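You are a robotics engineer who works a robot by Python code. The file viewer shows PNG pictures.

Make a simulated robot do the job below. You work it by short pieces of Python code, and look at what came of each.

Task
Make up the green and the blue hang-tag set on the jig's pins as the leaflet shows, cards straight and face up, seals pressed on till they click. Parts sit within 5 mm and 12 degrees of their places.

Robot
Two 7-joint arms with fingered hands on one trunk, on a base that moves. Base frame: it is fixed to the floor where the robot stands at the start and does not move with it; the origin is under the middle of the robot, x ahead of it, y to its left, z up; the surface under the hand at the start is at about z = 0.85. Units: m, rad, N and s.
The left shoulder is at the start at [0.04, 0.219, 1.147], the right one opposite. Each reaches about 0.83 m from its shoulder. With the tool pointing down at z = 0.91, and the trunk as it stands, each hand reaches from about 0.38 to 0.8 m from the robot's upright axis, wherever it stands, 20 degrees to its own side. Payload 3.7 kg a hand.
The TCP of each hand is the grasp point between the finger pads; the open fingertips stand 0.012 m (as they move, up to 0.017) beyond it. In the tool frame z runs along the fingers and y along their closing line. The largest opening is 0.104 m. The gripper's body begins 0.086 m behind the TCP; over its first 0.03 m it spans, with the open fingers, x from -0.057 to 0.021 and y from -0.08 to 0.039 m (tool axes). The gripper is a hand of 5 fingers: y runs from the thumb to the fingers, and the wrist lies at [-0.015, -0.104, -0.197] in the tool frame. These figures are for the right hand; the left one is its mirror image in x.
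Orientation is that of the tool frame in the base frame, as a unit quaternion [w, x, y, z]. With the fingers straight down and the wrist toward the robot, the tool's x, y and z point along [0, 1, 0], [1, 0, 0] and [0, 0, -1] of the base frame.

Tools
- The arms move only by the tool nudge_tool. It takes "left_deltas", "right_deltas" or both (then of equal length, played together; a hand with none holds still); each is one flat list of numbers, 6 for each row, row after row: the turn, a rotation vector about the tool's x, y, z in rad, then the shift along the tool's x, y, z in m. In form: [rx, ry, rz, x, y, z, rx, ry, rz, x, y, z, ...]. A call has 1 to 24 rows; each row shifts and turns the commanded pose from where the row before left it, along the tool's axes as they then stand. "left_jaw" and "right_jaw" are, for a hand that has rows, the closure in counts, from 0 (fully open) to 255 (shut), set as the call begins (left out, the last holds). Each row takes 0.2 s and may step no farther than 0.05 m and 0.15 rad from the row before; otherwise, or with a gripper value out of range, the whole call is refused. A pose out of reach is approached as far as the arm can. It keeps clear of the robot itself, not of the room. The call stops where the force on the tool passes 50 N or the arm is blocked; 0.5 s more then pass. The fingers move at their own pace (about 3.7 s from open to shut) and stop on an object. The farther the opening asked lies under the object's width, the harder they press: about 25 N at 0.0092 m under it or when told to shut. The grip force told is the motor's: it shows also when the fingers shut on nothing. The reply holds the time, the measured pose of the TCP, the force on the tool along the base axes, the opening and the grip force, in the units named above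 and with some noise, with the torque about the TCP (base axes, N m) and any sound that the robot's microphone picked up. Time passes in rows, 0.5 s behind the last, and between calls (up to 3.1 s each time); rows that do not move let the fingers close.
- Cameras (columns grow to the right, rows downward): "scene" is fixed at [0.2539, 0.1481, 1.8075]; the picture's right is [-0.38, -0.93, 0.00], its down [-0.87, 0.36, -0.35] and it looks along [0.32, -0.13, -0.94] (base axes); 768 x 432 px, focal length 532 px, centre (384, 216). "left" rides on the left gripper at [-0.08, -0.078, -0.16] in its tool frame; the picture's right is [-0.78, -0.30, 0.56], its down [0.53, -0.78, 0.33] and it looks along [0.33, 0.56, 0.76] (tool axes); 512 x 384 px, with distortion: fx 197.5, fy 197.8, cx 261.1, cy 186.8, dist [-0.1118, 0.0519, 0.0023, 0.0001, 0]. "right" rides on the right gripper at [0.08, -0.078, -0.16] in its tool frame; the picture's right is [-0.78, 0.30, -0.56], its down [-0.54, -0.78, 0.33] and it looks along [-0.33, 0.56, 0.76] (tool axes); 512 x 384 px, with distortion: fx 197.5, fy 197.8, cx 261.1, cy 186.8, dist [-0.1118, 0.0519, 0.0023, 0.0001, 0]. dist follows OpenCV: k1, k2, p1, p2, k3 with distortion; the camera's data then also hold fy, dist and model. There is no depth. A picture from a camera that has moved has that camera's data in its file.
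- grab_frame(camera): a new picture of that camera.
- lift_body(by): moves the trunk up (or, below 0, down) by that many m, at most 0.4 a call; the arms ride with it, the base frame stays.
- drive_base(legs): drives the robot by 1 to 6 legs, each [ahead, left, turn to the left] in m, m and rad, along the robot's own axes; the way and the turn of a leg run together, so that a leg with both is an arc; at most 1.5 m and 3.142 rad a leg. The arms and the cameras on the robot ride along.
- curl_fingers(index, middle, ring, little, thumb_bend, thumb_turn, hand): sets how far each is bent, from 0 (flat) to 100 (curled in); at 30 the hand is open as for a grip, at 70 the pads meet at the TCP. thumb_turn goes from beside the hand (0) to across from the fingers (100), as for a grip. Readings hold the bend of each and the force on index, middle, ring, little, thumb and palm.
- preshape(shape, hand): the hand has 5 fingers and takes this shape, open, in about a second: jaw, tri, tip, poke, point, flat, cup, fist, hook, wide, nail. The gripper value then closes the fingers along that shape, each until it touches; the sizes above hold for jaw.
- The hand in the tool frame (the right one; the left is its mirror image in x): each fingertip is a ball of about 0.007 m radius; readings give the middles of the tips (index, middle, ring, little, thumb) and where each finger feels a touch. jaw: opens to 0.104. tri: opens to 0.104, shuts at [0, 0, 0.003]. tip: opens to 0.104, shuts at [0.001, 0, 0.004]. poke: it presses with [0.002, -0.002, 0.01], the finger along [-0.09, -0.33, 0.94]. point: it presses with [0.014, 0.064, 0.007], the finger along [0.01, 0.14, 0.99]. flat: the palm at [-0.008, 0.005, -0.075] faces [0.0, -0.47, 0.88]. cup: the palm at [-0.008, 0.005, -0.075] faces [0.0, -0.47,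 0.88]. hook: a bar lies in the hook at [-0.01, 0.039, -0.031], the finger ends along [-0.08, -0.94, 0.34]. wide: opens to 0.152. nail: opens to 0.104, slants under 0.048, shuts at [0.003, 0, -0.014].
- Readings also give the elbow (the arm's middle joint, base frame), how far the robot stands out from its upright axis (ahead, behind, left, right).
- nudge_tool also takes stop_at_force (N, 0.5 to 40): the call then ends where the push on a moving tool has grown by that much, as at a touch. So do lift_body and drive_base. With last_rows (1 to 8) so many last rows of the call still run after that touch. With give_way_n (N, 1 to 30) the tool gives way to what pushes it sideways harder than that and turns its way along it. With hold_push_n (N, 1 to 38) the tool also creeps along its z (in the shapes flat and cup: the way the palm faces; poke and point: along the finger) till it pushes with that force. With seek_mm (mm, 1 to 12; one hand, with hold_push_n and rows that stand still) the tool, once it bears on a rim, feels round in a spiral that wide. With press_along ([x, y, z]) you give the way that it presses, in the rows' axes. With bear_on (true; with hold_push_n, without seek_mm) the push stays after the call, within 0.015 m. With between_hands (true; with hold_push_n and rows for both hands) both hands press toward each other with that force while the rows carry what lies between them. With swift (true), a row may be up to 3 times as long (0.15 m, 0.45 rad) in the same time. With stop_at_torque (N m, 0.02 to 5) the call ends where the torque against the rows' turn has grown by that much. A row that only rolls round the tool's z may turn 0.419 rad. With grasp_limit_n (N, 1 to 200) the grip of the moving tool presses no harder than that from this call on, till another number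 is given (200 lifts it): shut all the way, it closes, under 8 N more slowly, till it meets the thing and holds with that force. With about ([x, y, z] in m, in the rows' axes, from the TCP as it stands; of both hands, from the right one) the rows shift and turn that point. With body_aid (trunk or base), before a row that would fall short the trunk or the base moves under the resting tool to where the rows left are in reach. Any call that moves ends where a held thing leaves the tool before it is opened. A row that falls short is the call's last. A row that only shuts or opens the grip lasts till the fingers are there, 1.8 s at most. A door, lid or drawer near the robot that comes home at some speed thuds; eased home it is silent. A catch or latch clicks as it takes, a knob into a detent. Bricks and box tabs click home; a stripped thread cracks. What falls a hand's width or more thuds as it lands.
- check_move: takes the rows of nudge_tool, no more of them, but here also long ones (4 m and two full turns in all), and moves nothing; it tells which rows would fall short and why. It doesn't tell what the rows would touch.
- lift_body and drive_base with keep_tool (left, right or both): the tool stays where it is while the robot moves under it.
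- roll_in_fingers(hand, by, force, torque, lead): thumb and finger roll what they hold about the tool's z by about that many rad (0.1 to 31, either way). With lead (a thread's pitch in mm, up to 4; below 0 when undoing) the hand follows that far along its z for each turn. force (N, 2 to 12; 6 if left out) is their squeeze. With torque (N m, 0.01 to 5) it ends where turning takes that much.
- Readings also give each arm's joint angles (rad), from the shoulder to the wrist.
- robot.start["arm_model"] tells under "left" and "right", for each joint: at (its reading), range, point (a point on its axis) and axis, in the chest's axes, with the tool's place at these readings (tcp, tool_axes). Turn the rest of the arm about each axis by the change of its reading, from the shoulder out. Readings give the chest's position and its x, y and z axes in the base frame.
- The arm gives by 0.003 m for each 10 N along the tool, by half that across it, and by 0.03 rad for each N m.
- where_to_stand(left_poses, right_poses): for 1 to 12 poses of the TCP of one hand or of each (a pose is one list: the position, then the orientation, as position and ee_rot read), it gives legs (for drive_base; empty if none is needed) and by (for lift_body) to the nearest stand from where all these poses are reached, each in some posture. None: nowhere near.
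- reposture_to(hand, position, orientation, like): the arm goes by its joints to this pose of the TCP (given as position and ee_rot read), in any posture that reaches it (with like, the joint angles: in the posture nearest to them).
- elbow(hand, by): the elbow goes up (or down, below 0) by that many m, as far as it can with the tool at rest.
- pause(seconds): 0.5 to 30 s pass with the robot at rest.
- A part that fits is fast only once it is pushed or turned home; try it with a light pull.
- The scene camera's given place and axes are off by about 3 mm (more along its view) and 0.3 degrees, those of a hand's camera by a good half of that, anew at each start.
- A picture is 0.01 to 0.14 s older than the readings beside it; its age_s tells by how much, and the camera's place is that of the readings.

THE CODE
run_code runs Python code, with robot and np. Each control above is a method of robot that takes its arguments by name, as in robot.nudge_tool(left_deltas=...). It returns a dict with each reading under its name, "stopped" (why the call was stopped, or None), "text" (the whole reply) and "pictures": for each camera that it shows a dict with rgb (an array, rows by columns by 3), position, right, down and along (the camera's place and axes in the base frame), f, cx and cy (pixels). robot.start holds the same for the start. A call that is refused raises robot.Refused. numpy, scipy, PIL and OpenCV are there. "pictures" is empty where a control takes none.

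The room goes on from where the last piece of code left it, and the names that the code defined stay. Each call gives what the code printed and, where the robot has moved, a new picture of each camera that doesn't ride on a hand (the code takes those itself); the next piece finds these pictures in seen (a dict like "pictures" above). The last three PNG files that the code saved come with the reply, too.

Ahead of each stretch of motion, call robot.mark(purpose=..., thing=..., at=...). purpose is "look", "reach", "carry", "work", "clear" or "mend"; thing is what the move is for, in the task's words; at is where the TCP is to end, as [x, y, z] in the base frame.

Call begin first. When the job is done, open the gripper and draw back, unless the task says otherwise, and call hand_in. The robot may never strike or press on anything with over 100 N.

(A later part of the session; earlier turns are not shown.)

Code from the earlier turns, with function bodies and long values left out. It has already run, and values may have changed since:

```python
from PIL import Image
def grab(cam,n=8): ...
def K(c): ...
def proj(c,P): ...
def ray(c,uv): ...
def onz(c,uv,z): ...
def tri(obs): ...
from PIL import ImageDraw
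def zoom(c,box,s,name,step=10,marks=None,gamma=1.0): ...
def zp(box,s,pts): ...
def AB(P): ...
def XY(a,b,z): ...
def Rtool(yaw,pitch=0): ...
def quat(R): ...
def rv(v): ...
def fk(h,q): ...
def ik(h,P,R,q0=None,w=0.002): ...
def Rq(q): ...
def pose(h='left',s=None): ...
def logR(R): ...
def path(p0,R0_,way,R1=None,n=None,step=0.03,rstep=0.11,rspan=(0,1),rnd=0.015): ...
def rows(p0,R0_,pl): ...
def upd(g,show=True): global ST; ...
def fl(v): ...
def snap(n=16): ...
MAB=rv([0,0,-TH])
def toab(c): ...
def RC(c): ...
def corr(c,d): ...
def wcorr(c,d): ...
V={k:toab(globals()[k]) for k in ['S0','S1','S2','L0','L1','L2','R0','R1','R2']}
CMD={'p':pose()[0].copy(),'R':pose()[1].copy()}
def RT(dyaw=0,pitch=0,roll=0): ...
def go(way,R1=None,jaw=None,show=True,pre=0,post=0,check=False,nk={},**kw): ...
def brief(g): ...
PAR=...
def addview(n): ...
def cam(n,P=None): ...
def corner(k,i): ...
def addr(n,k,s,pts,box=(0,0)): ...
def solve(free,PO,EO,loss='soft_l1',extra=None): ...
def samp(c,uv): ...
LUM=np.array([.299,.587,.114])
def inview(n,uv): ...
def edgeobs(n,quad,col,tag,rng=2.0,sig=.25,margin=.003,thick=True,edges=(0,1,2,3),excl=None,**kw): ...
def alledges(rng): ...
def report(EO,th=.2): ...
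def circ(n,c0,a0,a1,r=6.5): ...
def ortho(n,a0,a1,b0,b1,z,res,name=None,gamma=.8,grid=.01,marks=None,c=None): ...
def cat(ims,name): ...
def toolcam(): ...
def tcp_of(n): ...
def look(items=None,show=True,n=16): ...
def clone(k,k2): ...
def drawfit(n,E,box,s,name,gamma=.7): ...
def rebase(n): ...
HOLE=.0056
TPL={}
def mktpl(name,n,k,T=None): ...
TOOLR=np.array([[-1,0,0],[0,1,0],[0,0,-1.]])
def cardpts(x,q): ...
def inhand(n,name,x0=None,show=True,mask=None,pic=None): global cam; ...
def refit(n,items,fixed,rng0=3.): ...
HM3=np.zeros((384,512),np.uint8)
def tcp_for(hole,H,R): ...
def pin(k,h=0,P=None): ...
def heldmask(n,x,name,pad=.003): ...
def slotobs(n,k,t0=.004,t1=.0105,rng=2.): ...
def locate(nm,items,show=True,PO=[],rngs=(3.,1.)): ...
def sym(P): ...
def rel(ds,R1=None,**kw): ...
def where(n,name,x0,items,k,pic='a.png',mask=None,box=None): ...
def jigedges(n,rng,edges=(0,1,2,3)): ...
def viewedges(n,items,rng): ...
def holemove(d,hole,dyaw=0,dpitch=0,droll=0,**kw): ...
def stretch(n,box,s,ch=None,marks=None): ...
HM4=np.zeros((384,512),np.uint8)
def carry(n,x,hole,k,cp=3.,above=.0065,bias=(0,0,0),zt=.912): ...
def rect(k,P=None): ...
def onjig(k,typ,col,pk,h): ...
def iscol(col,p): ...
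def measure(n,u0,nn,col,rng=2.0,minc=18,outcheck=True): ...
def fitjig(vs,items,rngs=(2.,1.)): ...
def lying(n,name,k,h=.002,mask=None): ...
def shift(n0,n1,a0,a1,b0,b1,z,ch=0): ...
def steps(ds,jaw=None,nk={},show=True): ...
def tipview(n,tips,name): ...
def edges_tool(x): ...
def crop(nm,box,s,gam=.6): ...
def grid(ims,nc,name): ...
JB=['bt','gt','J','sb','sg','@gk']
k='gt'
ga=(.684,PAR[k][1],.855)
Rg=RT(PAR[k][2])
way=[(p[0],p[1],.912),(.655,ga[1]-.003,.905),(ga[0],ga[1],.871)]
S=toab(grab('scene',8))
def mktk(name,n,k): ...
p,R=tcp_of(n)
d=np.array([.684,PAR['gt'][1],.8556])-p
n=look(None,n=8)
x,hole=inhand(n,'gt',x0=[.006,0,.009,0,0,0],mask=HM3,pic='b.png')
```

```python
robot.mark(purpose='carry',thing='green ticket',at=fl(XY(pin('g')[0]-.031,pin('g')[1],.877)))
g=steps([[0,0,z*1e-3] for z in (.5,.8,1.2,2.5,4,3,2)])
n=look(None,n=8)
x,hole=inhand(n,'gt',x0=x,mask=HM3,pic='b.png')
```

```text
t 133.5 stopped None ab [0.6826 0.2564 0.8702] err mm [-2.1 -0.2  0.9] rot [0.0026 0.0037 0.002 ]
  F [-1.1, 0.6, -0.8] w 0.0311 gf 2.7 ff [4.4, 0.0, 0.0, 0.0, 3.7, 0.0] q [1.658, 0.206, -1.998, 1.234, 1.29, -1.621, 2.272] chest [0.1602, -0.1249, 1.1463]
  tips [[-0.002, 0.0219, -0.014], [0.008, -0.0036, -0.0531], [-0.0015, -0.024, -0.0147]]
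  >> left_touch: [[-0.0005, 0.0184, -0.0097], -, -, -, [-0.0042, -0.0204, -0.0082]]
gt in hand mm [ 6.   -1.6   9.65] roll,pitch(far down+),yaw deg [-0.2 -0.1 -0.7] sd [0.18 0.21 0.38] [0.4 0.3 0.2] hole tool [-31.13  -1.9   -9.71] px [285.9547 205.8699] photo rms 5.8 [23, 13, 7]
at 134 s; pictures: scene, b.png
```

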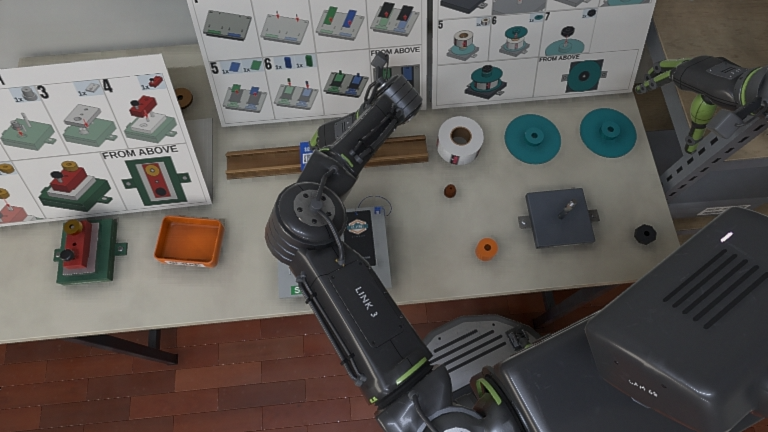

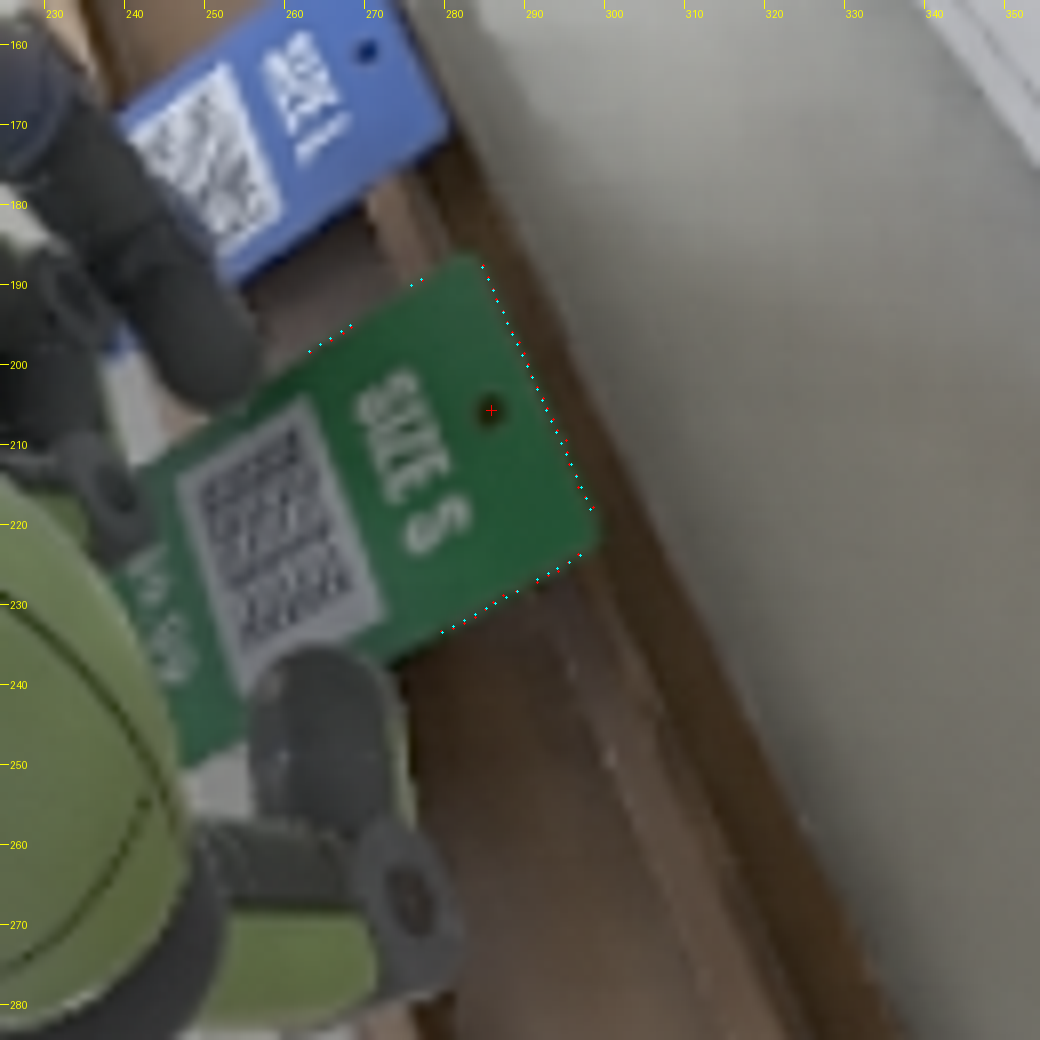

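```python
heldmask(n,x,'gt'); locate(n,['bt','J'])
print([ (j['range']) for j in robot.start['arm_model']['left']['joints']] if 'joints' in robot.start['arm_model']['left'] else robot.start['arm_model']['left'].keys())
def carry(n,x,hole,k,cp=3.,above=.0065,bias=(0,0,0),zt=.912):
    rebase(n)
    Rp=MAB.T@rv([0,np.radians(cp),0])@(TOOLR@rv([0,x[4],x[5]])).T
    t1=tcp_for(hole,pin(k,1)+[0,0,above],Rp)+bias; p=AB(CMD['p'])[0]; u=(p-t1)[:2]; u/=np.linalg.norm(u)
    way=[(p[0],p[1],zt),(t1[0]+.018*u[0],t1[1]+.018*u[1],zt),t1]
    t=go(way+[t1-[0,0,.013]],Rp,check=True,rnd=.03,step=.027); print(t1,t.split('\n')[0])
    assert t.startswith('every row'),t
    return go(way,Rp,rnd=.03,step=.024,rspan=(.1,.9))
g=carry(n,x,hole,'g',cp=7.5,zt=.908)
n=look(n=12)
zoom(V[n],(0,0,512,384),2.5,'b.png',step=50)
JG=['bt','J','sb','sg','@gk','@bk','lL']
if not g['stopped']: x,hole,H=where(n,'gt',x,JG,'g',mask=HM3)
```

```text
L82 e [-1.45  0.88  2.03  0.62  2.59  8.11] rms 1.16 87 tcp [681.07 255.9  868.84] -cmd [-3.64 -0.68 -0.47] rot [-0.0004  0.0001 -0.0043]
dict_keys(['at', 'range', 'point', 'axis', 'slides', 'tcp', 'tool_axes'])
[0.5187 0.3348 0.8904] every row is in reach
t 136.4 stopped None ab [0.5204 0.3369 0.8919] err mm [1.8 2.1 1.5] rot [0.0012 0.0063 0.0031]
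  F [-0.4, 0.1, 0.3] w 0.0311 gf 2.7 ff [4.3, 0.1, 0.0, 0.0, 3.8, 0.0] q [1.813, 0.681, -2.077, 1.868, 1.297, -1.738, 2.353] chest [0.1588, -0.1244, 1.1457]
  tips [[-0.002, 0.0219, -0.014], [0.008, -0.0036, -0.0531], [-0.0015, -0.024, -0.0147]]
  >> left_touch: [[0.0003, 0.0177, -0.0089], -, -, -, [-0.0044, -0.0199, -0.0082]]
gt in hand mm [ 6.12 -1.74  9.94] roll,pitch(far down+),yaw deg [-0.4 -0.3 -0.6] sd [0.18 0.2  0.38] [0.3 0.3 0.1] hole tool [-31.24  -2.   -10.07] px [285.9169 205.7978] photo rms 5.6 [22, 12, 14]
L83 e [-1.41 -1.35 -0.38 -0.24 -5.66  0.5 ] rms 0.73 536 tcp [521.85 335.98 892.35] -cmd [3.19 1.18 1.97] rot [0.0056 0.0007 0.0015]
hole - pin base mm [ 3.35  1.09 18.54] card roll,pitch,yaw [-0.7  7.4  0.1] pinch z 20.6
at 136 s; pictures: scene, b.png, a.png
```

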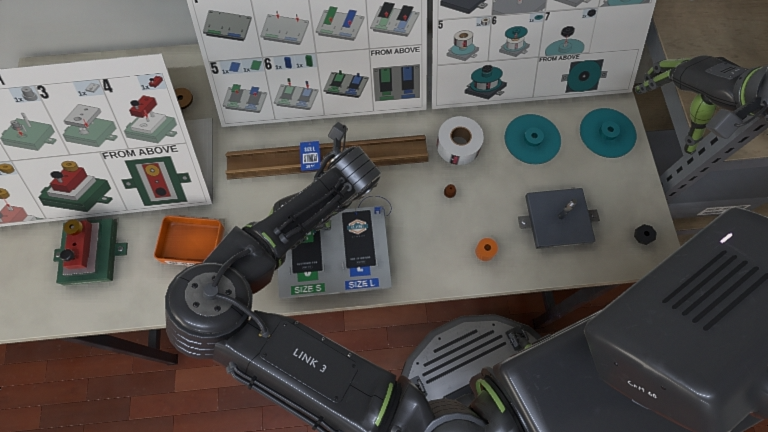

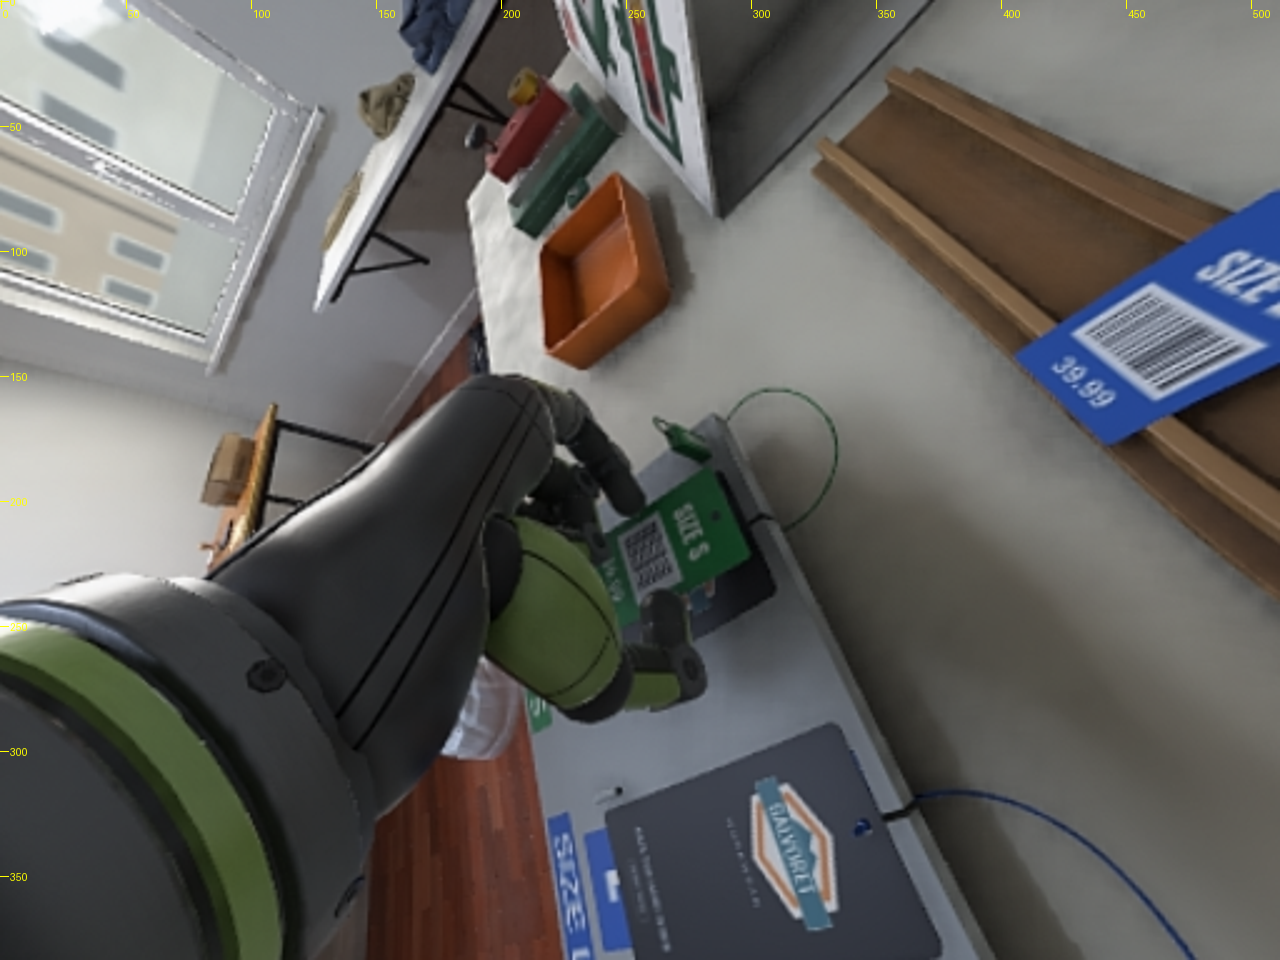

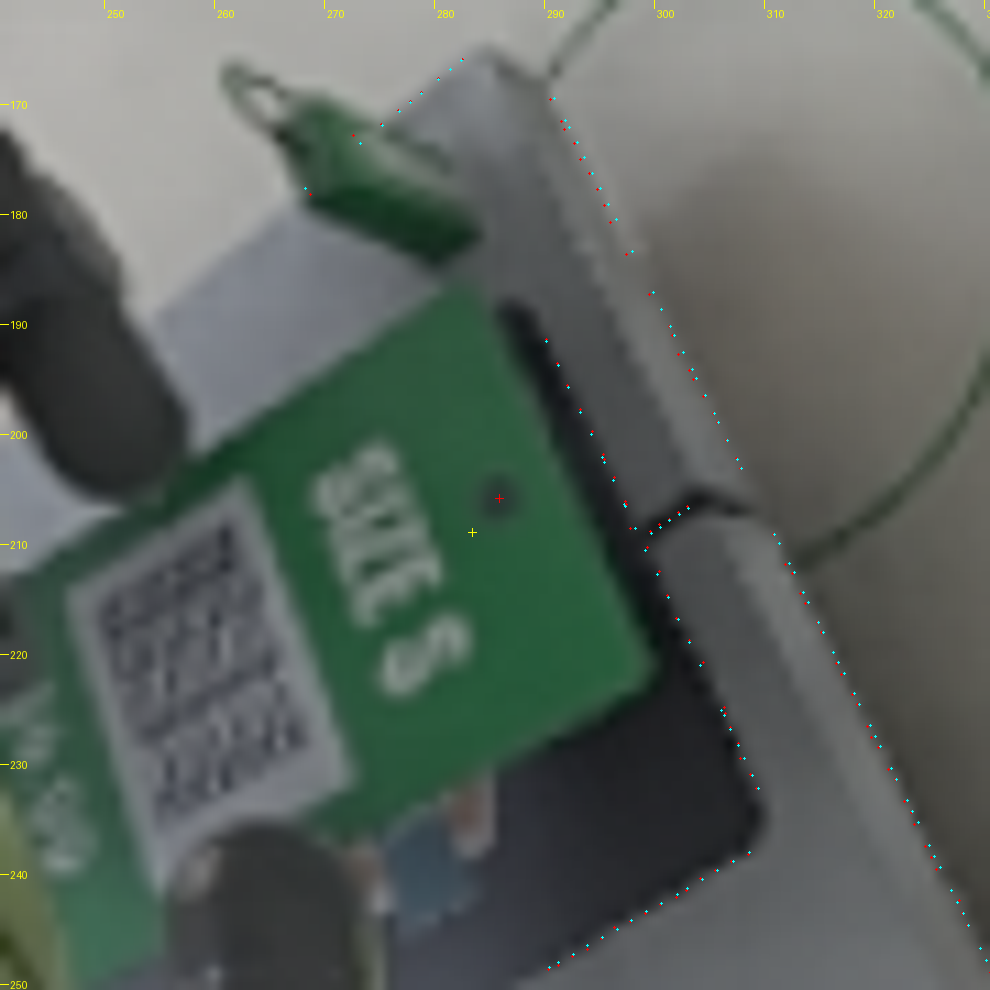

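```python
def where2(n,name,x0,items,k,zfix,pic='a.png'):
    x,hole,H=where(n,name,x0,items,k,mask=HM3,pic=pic)
    c=toolcam()['position']; w=(hole-c)/(hole-c)[2]; hole=hole+w*(x[2]+(x[0]-.002)*np.sin(x[4])-zfix)
    p,R=tcp_of(n); H=p+R@hole; print('  corrected hole - pin',np.round((H-pin(k))*1e3,2)); return x,hole,H
x,hole,H=where2(n,'gt',x,JG,'g',.0092,pic=None)
d=pin('g')+[0,0,.0105]-H
g=rel([[d[0],d[1],-.003],[0,0,d[2]+.003]],n=4,nk=dict(stop_at_force=2.5))
n=look(n=12); x,hole,H=where2(n,'gt',x,JG,'g',.0092)
```

```text
gt in hand mm [ 6.12 -1.74  9.94] roll,pitch(far down+),yaw deg [-0.4 -0.3 -0.6] sd [0.18 0.2  0.38] [0.3 0.3 0.1] hole tool [-31.24  -2.   -10.07] px [285.9169 205.7978] photo rms 5.6 [22, 12, 14]
L83 e [-1.38 -1.32 -0.39 -0.39 -5.5   0.47] rms 0.71 528 tcp [521.85 335.97 892.36] -cmd [3.18 1.18 1.97] rot [0.0055 0.0008 0.0016]
hole - pin base mm [ 3.35  1.08 18.54] card roll,pitch,yaw [-0.7  7.4  0. ] pinch z 20.7
  corrected hole - pin [ 3.01  1.45 17.85]
t 137.4 stopped None ab [0.518  0.3356 0.8848] err mm [2.4 2.3 1.8] rot [0.0013 0.0064 0.0012]
  F [0.0, 0.5, -0.1] w 0.0311 gf 2.9 ff [4.1, 0.0, 0.0, 0.0, 3.8, 0.0] q [1.799, 0.681, -2.082, 1.874, 1.286, -1.731, 2.367] chest [0.1588, -0.1244, 1.1457]
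  tips [[-0.002, 0.0219, -0.014], [0.008, -0.0036, -0.0531], [-0.0015, -0.024, -0.0147]]
  >> left_touch: [[0.0004, 0.0182, -0.0088], -, -, -, [-0.0038, -0.0196, -0.0082]]
gt in hand mm [ 6.25 -1.89 10.19] roll,pitch(far down+),yaw deg [ 0.2 -0.9 -0.7] sd [0.17 0.2  0.37] [0.3 0.3 0.1] hole tool [-31.37  -2.18 -10.56] px [285.8506 205.7452] photo rms 5.7 [23, 13, 15]
L84 e [-1.62  0.12  0.02  0.95 -5.37 -0.87] rms 0.71 524 tcp [519.21 334.78 885.2 ] -cmd [3.56 1.44 2.16] rot [0.0061 0.0015 0.0008]
hole - pin base mm [ 0.91 -0.25 11.83] card roll,pitch,yaw [-0.2  6.9 -0. ] pinch z 13.5
  corrected hole - pin [ 0.48  0.22 10.95]
at 137 s; pictures: scene, a.png
```

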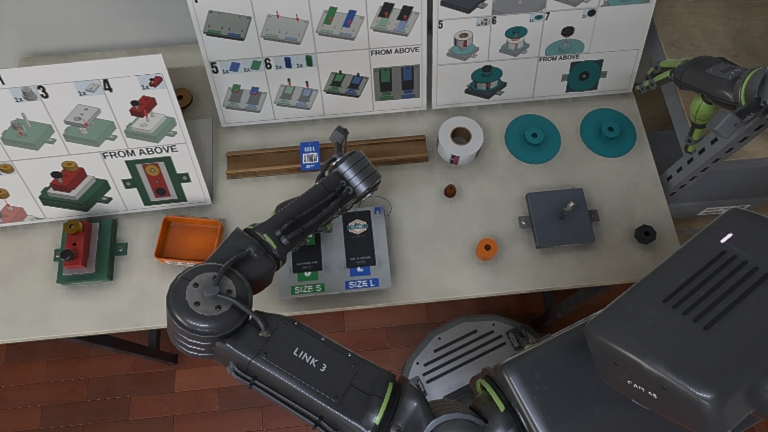

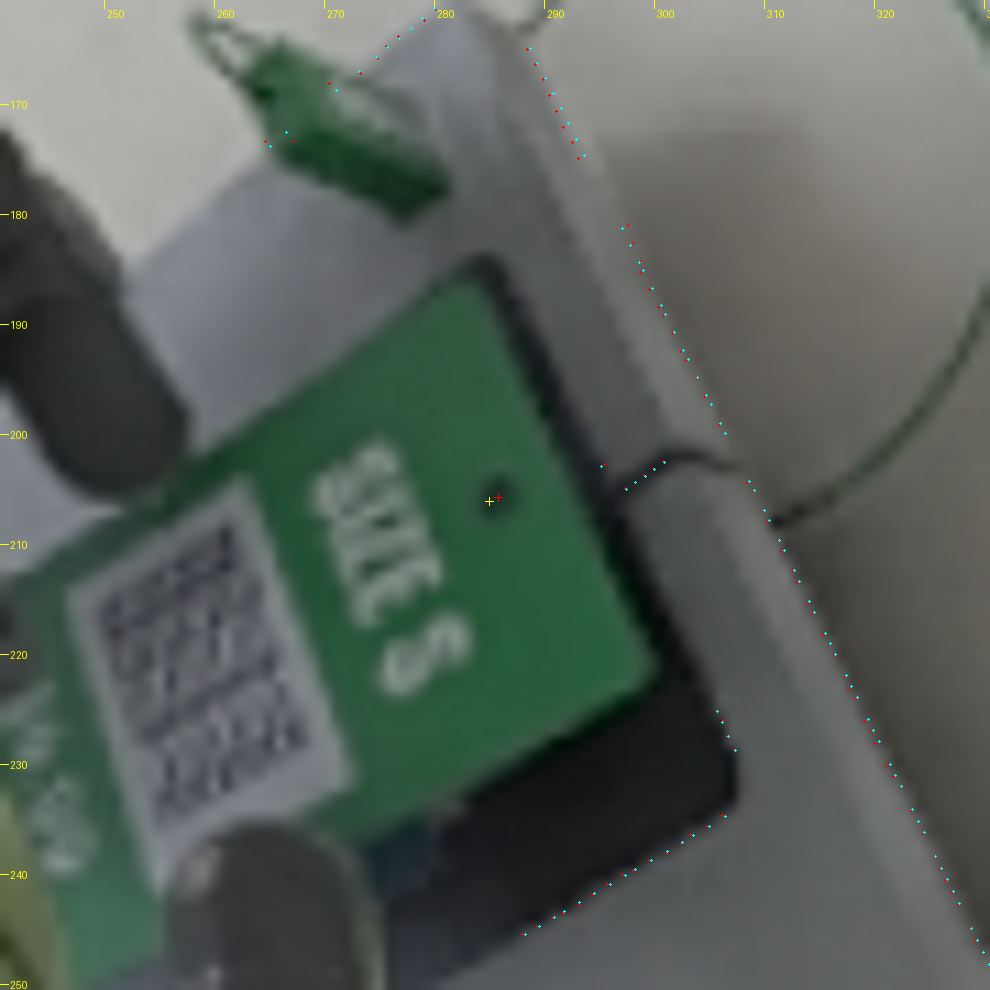

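```python
g=rel([[-.0007,-.0002,-.0012],[0,0,-.0060]],n=5,nk=dict(stop_at_force=2.5))
n=look(n=12); x,hole,H=where2(n,'gt',x,JG,'g',.0092)
```

```text
t 138.8 stopped None ab [0.5168 0.334  0.8774] err mm [1.9 0.9 1.6] rot [0.0031 0.0061 0.0033]
  F [1.0, 0.7, 0.7] w 0.0311 gf 3.7 ff [11.6, 0.1, 0.0, 0.0, 3.3, 0.0] q [1.784, 0.681, -2.086, 1.876, 1.274, -1.724, 2.377] chest [0.1588, -0.1245, 1.1457]
  tips [[-0.002, 0.0219, -0.014], [0.008, -0.0036, -0.0531], [-0.0016, -0.0243, -0.0149]]
  >> left_touch: [[-0.0004, 0.0178, -0.0086], -, -, -, [-0.0022, -0.0195, -0.008]]
gt in hand mm [ 6.11 -1.82  9.58] roll,pitch(far down+),yaw deg [ 0.9 -4.9 -0.5] sd [0.19 0.2  0.39] [0.3 0.3 0.1] hole tool [-31.14  -2.06 -11.73] px [284.9586 205.4076] photo rms 5.8 [24, 14]
L85 e [-1.35 -0.76 -0.28  1.91 -5.94  1.44] rms 0.75 506 tcp [518.32 334.15 878.48] -cmd [3.36 1.   2.64] rot [ 0.0067 -0.0006  0.0016]
hole - pin base mm [-0.08 -0.77  6.37] card roll,pitch,yaw [0.6 2.7 0.1] pinch z 6.8
  corrected hole - pin [-0.09 -0.76  6.34]
at 139 s; pictures: scene, a.png
```

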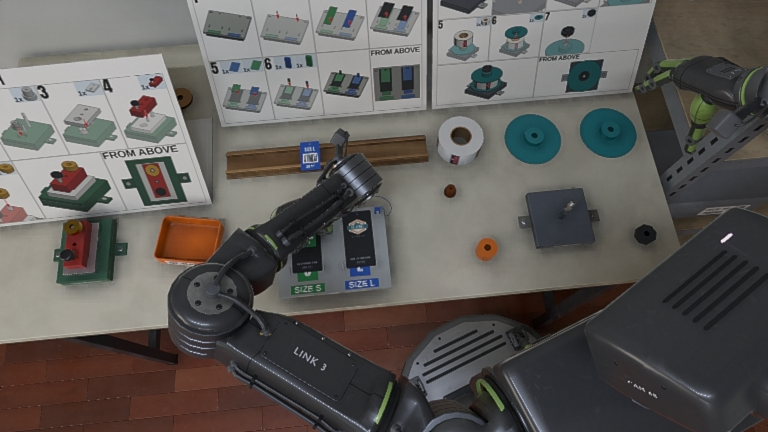

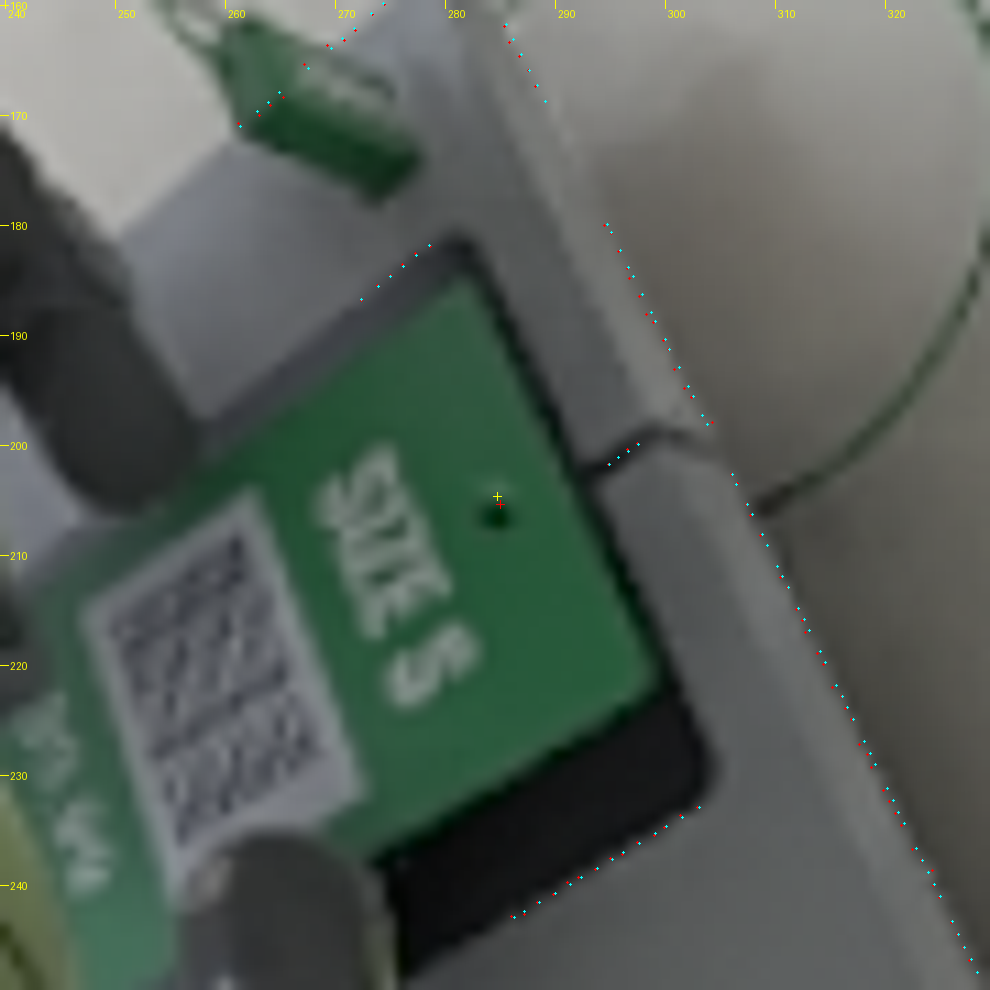

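```python
n=look(n=48); x,hole,H=where2(n,'gt',x,JG,'g',.0092,pic=None)
def pinpic(n,k,x=None,name='gt',half=9,s=34,ch=None):
    u,v=np.round(proj(cam(n),pin(k,.5))[0]).astype(int); box=(u-half,v-half,u+half,v+half)
    a=V[n]['f32'][box[1]:box[3],box[0]:box[2]]
    if ch is not None: a=np.repeat(a[...,ch:ch+1],3,2)
    lo,hi=np.percentile(a,[0,93]); im=Image.fromarray(np.clip((a-lo)/(hi*1.25-lo)*255,0,255).astype(np.uint8)).resize((2*half*s,)*2,Image.BICUBIC); d=ImageDraw.Draw(im)
    def dots(P,c):
        for X,Y in (proj(cam(n),P)-box[:2]+.5)*s: d.ellipse([X-1,Y-1,X+1,Y+1],fill=c)
    th=np.linspace(0,2*np.pi,30); C=np.c_[np.cos(th),np.sin(th),0*th]
    dots(pin(k,1)+.001*C,'yellow'); dots(pin(k)+[0,0,.0038]+.0016*C,'cyan')
    if x is not None:
        p,R=tcp_of(n); dots(p+cardpts(x,np.array([TPL[name]['L']/2-HOLE,0,0])+.002*C)@R.T,'red')
    return im
cat([pinpic('L84','g',None),pinpic(n,'g',x)],'a.png')
cat([pinpic(n,'b',half=10,s=30),pinpic('L83','b',half=10,s=30)],'b.png')
```

```text
gt in hand mm [ 6.   -1.72  9.38] roll,pitch(far down+),yaw deg [ 0.8 -4.7 -0.5] sd [0.18 0.2  0.38] [0.3 0.3 0.1] hole tool [-31.04  -1.94 -11.45] px [284.9719 205.441 ] photo rms 5.8 [24, 14, 3]
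L86 e [-1.35 -0.76 -0.27  1.92 -5.93  1.45] rms 0.75 505 tcp [518.32 334.15 878.47] -cmd [3.36 1.   2.64] rot [ 0.0067 -0.0006  0.0016]
hole - pin base mm [-0.21 -0.66  6.1 ] card roll,pitch,yaw [0.4 2.9 0.1] pinch z 6.8
  corrected hole - pin [-0.14 -0.74  6.24]
at 139 s; pictures: a.png, b.png
```

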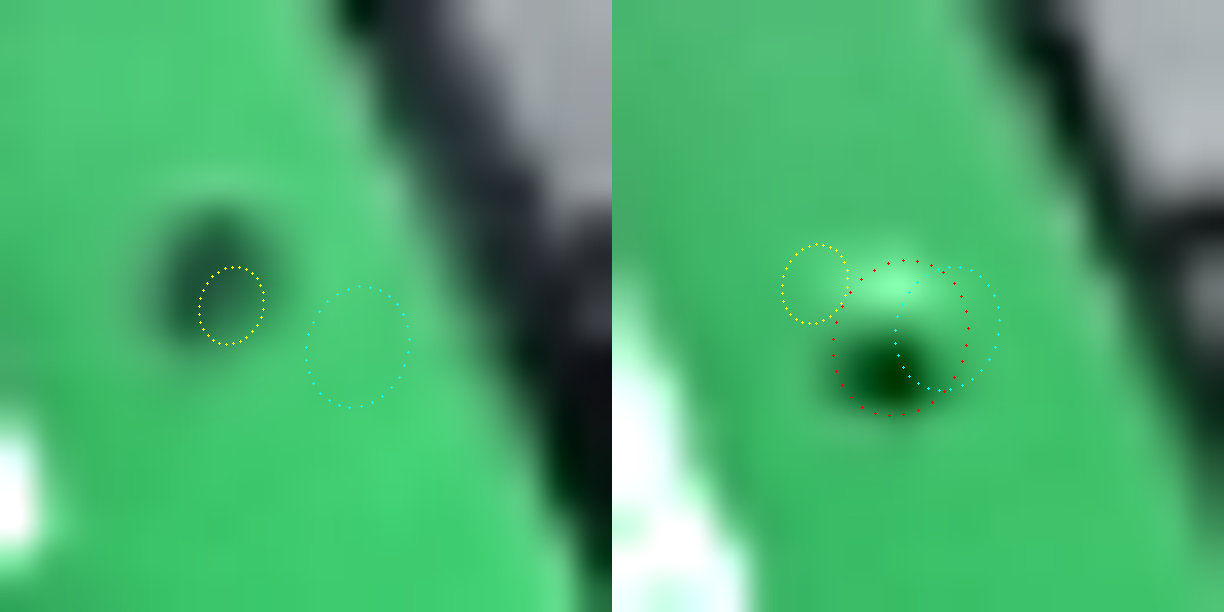

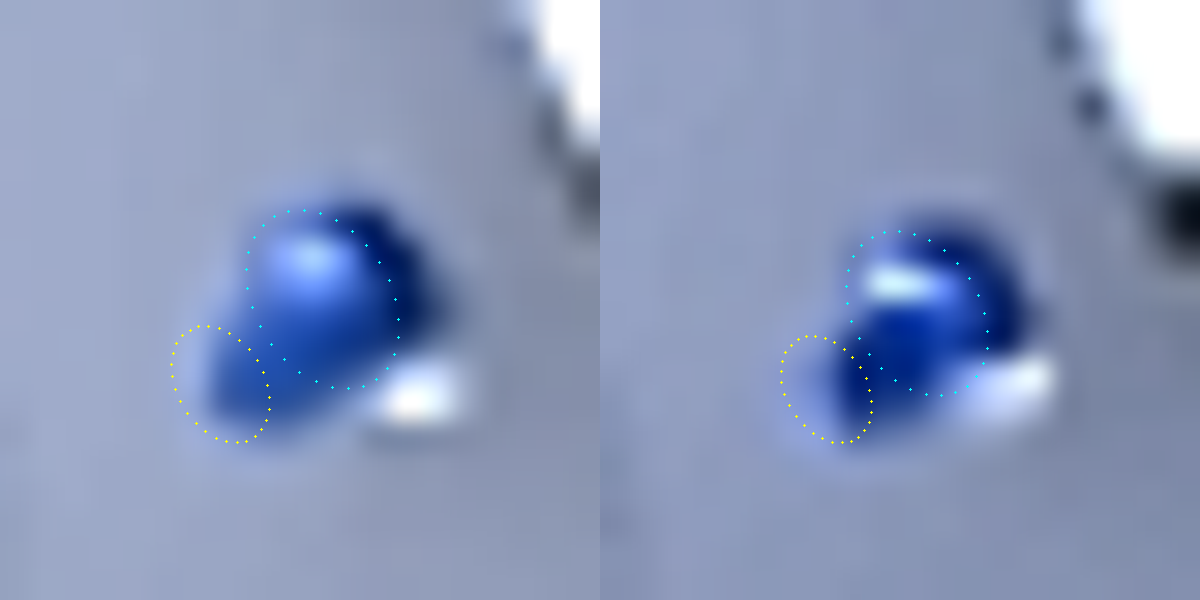

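```python
g=steps([[.0001,.0004,0],[.0001,.0003,0]])
n=look(n=16); x,hole,H=where2(n,'gt',x,JG,'g',.0092,pic='b.png')
cat([pinpic('L86','g',None),pinpic(n,'g',x)],'a.png')
```

```text
t 139.5 stopped None ab [0.5181 0.3356 0.8783] err mm [2.9 1.8 2.5] rot [0.0031 0.0061 0.0033]
  F [-0.9, 0.8, 0.5] w 0.0311 gf 3.3 ff [8.3, 0.1, 0.1, 0.0, 4.7, 0.1] q [1.796, 0.675, -2.101, 1.873, 1.281, -1.712, 2.377] chest [0.1599, -0.1244, 1.1462]
  tips [[-0.002, 0.0219, -0.014], [0.008, -0.0036, -0.0531], [-0.0009, -0.0235, -0.0151]]
  >> left_touch: [[-0.0001, 0.0185, -0.0093], -, -, -, [-0.002, -0.0201, -0.0078]]
gt in hand mm [ 5.75 -1.66  8.89] roll,pitch(far down+),yaw deg [ 1.1 -4.  -0.8] sd [0.18 0.2  0.38] [0.3 0.3 0.1] hole tool [-30.81  -2.01 -10.63] px [285.2167 205.8884] photo rms 5.5 [24, 14, 4]
L87 e [-2.18 -1.16  0.04  1.08 -5.39  3.1 ] rms 0.81 510 tcp [518.73 334.8  879.01] -cmd [3.57 0.95 3.18] rot [ 0.0066 -0.0005  0.0021]
hole - pin base mm [-0.13 -0.11  5.85] card roll,pitch,yaw [ 0.8  3.6 -0.2] pinch z 7.3
  corrected hole - pin [ 0.14 -0.4   6.4 ]
at 140 s; pictures: scene, b.png, a.png
```

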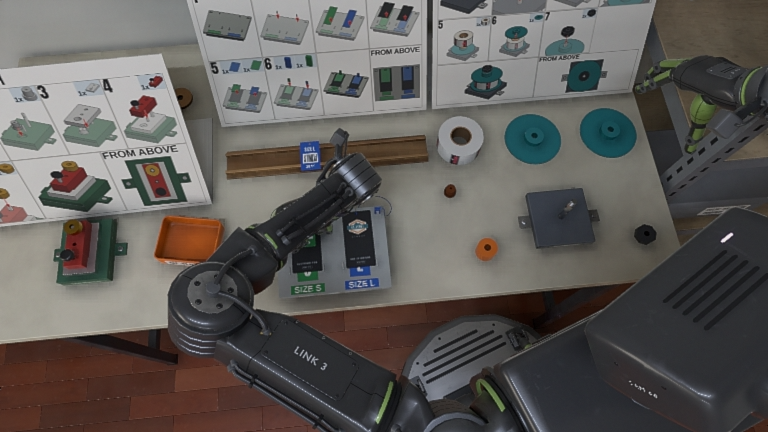

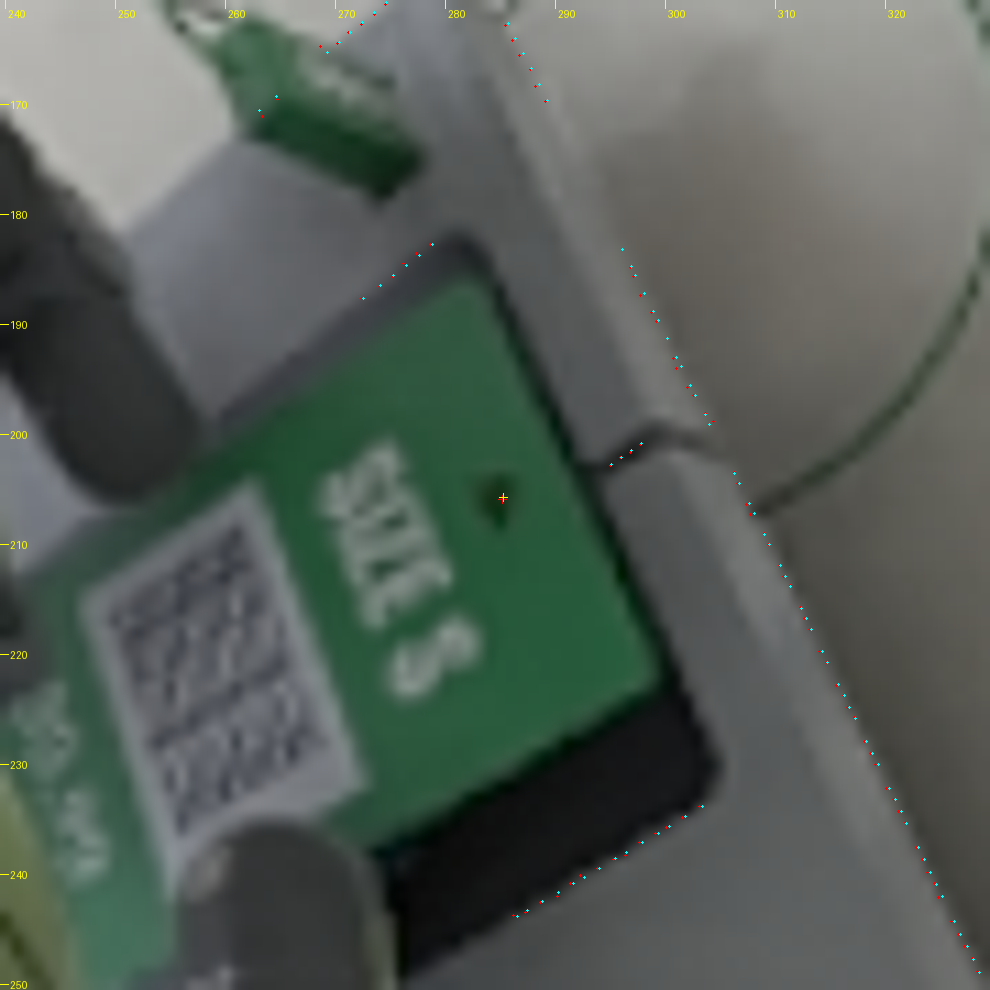

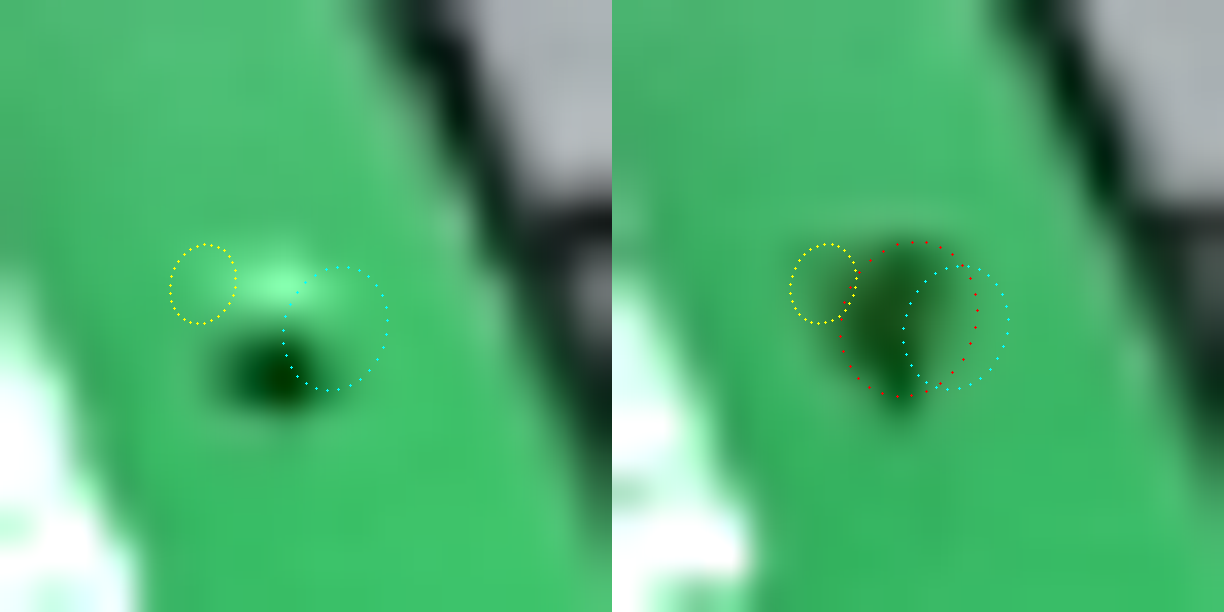

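```python
g=steps([[.0003,-.0001,0],[.0003,-.0002,-.0002]])
n=look(n=16); x,hole,H=where2(n,'gt',x,JG,'g',.0088,pic='b.png')
cat([pinpic('L87','g',None),pinpic(n,'g',x)],'a.png')
```

```text
t 140.1 stopped None ab [0.5188 0.3349 0.8766] err mm [3.  1.4 1. ] rot [0.0012 0.0063 0.0031]
  F [-0.8, -0.6, 1.6] w 0.0311 gf 2.4 ff [11.7, 0.1, 0.1, 0.0, 4.7, 0.1] q [1.794, 0.674, -2.101, 1.873, 1.281, -1.712, 2.379] chest [0.1599, -0.1243, 1.1461]
  tips [[-0.002, 0.0219, -0.014], [0.008, -0.0036, -0.0531], [-0.0009, -0.0235, -0.0151]]
  >> left_touch: [[-0.0003, 0.0183, -0.0089], -, -, -, [-0.0005, -0.0196, -0.0076]]
gt in hand mm [ 5.89 -1.8   9.3 ] roll,pitch(far down+),yaw deg [ 1.1 -5.  -0.8] sd [0.19 0.21 0.4 ] [0.3 0.3 0.1] hole tool [-30.92  -2.17 -11.47] px [284.9382 205.7222] photo rms 5.7 [24, 14]
L88 e [-1.02 -0.13 -0.71  2.02 -7.18  1.42] rms 0.78 503 tcp [518.67 334.71 878.39] -cmd [2.91 1.17 2.76] rot [0.0066 0.0002 0.0014]
hole - pin base mm [ 0.03 -0.32  6.03] card roll,pitch,yaw [ 0.8  2.7 -0.2] pinch z 6.7
  corrected hole - pin [-0.05 -0.24  5.87]
at 140 s; pictures: scene, b.png, a.png
```

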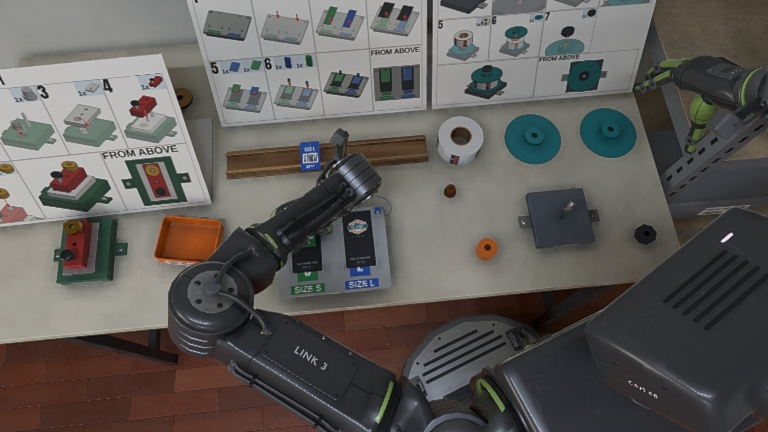

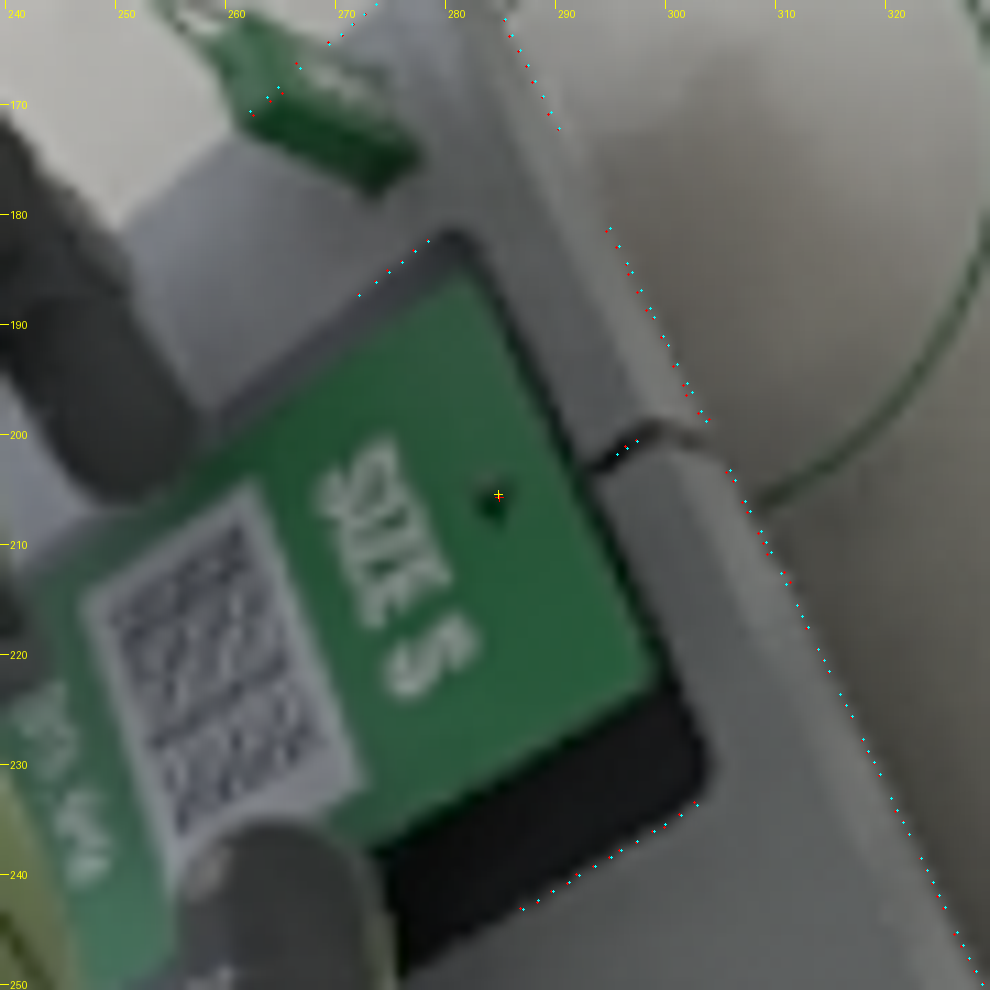

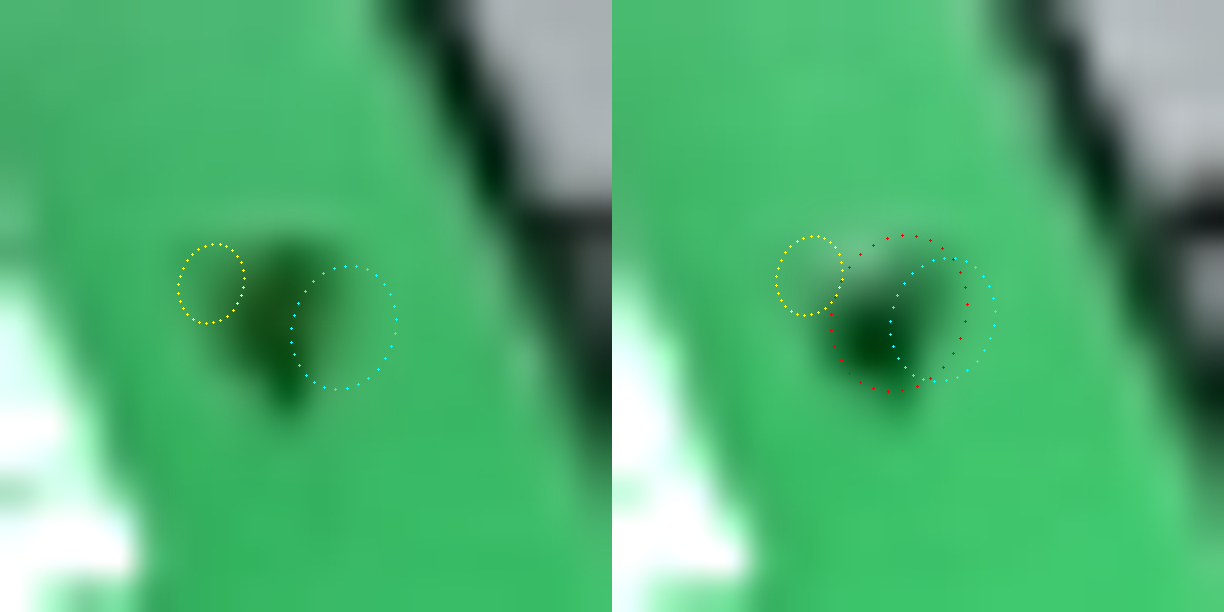

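```python
for nm in ('L39','L40','L41','L42'):
    where(nm,'k',[-.0015,0,.007,0,-.05,.02],['bt','gt','J','sb','sg','@bs','lL'],'g',mask=HM4,pic=None)
# template from the picture with the ticket pinched on the rails (pose known)
def tplhand(name,n,x,like):
    T=TPL[like]; L,W=T['L'],T['W']
    A,B=np.meshgrid(np.arange(-L/2+.003,L/2-.002,.0007),np.arange(-W/2+.0025,W/2-.0024,.0007),indexing='ij')
    q=np.c_[A.ravel(),B.ravel(),np.zeros(A.size)]; q=q[np.hypot(q[:,0]-(L/2-HOLE),q[:,1])>.0055]
    q=q[~((q[:,0]>-.0135)&(q[:,0]<.002)&(abs(q[:,1])<.0105))]
    tc=toolcam(); V['LH']={**tc,'rgb':V[n]['rgb'],'f32':V[n]['f32'],'HM':HM3}; uv=proj(tc,cardpts(np.array(x),q)); ok=inview('LH',uv)
    TPL[name]=dict(q=q[ok],y=samp(V[n],uv[ok])@LUM,L=L,W=W,col=T['col'])
x81,_=inhand('L81','gt',x0=[.006,-.001,.009,0,0,0],mask=HM3)
tplhand('gt2','L81',x81,'gt')
for nm in ('L81','L82','L83','L84','L86','L87','L88'):
    xx,hh=inhand(nm,'gt2',x0=x81 if nm<'L85' else x,mask=HM3)
grid([crop(k,(235,180,305,255),6,.8) for k in ('L81','L84','L88')],3,'a.png')
```

```text
k in hand mm [-1.56  0.09  6.88] roll,pitch(far down+),yaw deg [-0.8 -1.9  1.4] sd [0.09 0.14 0.21] [0.2 0.2 0.1] hole tool [-46.63   1.28  -8.5 ] px [300.0084 193.9826] photo rms 5.1 [11, 8, 25]
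L39 e [ 1.25 -1.59 -0.09 -1.94  1.94  0.17] rms 0.89 549 tcp [503.54 333.44 884.67] -cmd [-0.68 -0.26 -0.04] rot [-0.0052  0.0027 -0.0093]
hole - pin base mm [-0.1   0.44  9.61] card roll,pitch,yaw [-0.4  2.9  0.2] pinch z 13.0
k in hand mm [-1.59  0.01  6.85] roll,pitch(far down+),yaw deg [-0.1 -3.6  1.2] sd [0.08 0.13 0.18] [0.2 0.2 0.1] hole tool [-46.54   1.01  -9.88] px [299.3992 193.7975] photo rms 4.9 [33, 19, 25]
L40 e [-0.16 -0.87  0.6  -3.85 -0.01 -0.83] rms 0.85 527 tcp [505.08 334.24 878.22] -cmd [0.47 0.54 1.11] rot [-0.0059  0.     -0.0079]
hole - pin base mm [1.45 0.89 4.67] card roll,pitch,yaw [ 0.3  1.  -0.1] pinch z 6.6
k in hand mm [-1.47 -0.09  7.07] roll,pitch(far down+),yaw deg [-0.3 -2.8  1.2] sd [0.08 0.12 0.17] [0.2 0.2 0.1] hole tool [-46.69   0.91  -9.4 ] px [299.8251 193.9701] photo rms 5.0 [34, 24, 25]
L41 e [ 0.33 -0.85 -0.3  -2.79 -0.07 -0.62] rms 0.86 544 tcp [504.17 334.05 878.23] -cmd [0.86 0.95 1.12] rot [-0.0054 -0.0001 -0.0077]
hole - pin base mm [0.65 0.6  4.2 ] card roll,pitch,yaw [ 0.   1.9 -0.1] pinch z 6.6
k in hand mm [-1.27 -0.15  7.03] roll,pitch(far down+),yaw deg [-0.4 -3.5  1.6] sd [0.08 0.12 0.17] [0.2 0.2 0.1] hole tool [-46.86   1.18  -9.96] px [299.5944 193.4169] photo rms 5.0 [34, 25, 25]
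L42 e [-1.46 -0.03  1.33 -4.86  0.67 -0.33] rms 0.93 555 tcp [503.33 332.9  877.02] -cmd [ 0.45 -0.1   0.87] rot [-0.0075 -0.002  -0.0028]
hole - pin base mm [ 0.16 -0.55  2.38] card roll,pitch,yaw [ 0.1  2.5 -0. ] pinch z 5.3
gt in hand mm [ 5.76 -1.21  9.19] roll,pitch(far down+),yaw deg [-0.5 -0.2 -0.7] sd [0.19 0.22 0.41] [0.4 0.3 0.2] hole tool [-30.88  -1.51  -9.26] px [285.791  205.7726] photo rms 5.2 [16, 8, 10]
gt2 in hand mm [ 5.73 -1.19  9.15] roll,pitch(far down+),yaw deg [-0.4 -0.2 -0.7] sd [0.17 0.19 0.35] [0.3 0.3 0.1] hole tool [-30.86  -1.48  -9.21] px [285.7859 205.7783] photo rms 0.1 [16, 8, 9]
gt2 in hand mm [ 6.02 -1.55  9.61] roll,pitch(far down+),yaw deg [-0.2 -0.6 -0.9] sd [0.17 0.19 0.35] [0.3 0.3 0.1] hole tool [-31.14  -1.96  -9.89] px [285.8969 205.8703] photo rms 2.1 [23, 13, 7]
gt2 in hand mm [ 6.11 -1.66  9.81] roll,pitch(far down+),yaw deg [-0.2 -1.  -0.9] sd [0.17 0.19 0.34] [0.3 0.3 0.1] hole tool [-31.23  -2.07 -10.25] px [285.8367 205.8121] photo rms 3.4 [22, 12, 14]
gt2 in hand mm [ 6.29 -1.87 10.2 ] roll,pitch(far down+),yaw deg [ 0.2 -1.4 -1. ] sd [0.16 0.19 0.34] [0.3 0.3 0.1] hole tool [-31.41  -2.31 -10.83] px [285.8013 205.769 ] photo rms 3.5 [23, 13, 15]
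gt2 in hand mm [ 6.11 -1.89  9.85] roll,pitch(far down+),yaw deg [ 0.8 -4.5 -0.6] sd [0.17 0.19 0.36] [0.3 0.3 0.1] hole tool [-31.16  -2.14 -11.83] px [284.9558 205.4465] photo rms 4.6 [24, 14, 3]
gt2 in hand mm [ 6.06 -2.03  9.79] roll,pitch(far down+),yaw deg [ 1.  -3.8 -0.8] sd [0.18 0.2  0.36] [0.3 0.3 0.1] hole tool [-31.13  -2.4  -11.45] px [285.2432 205.835 ] photo rms 4.6 [23, 14, 4]
gt2 in hand mm [ 6.13 -2.1  10.07] roll,pitch(far down+),yaw deg [ 1.2 -4.9 -0.8] sd [0.18 0.2  0.37] [0.3 0.3 0.1] hole tool [-31.16  -2.49 -12.19] px [284.9186 205.6755] photo rms 4.9 [24, 14]
at 140 s; pictures: a.png
```

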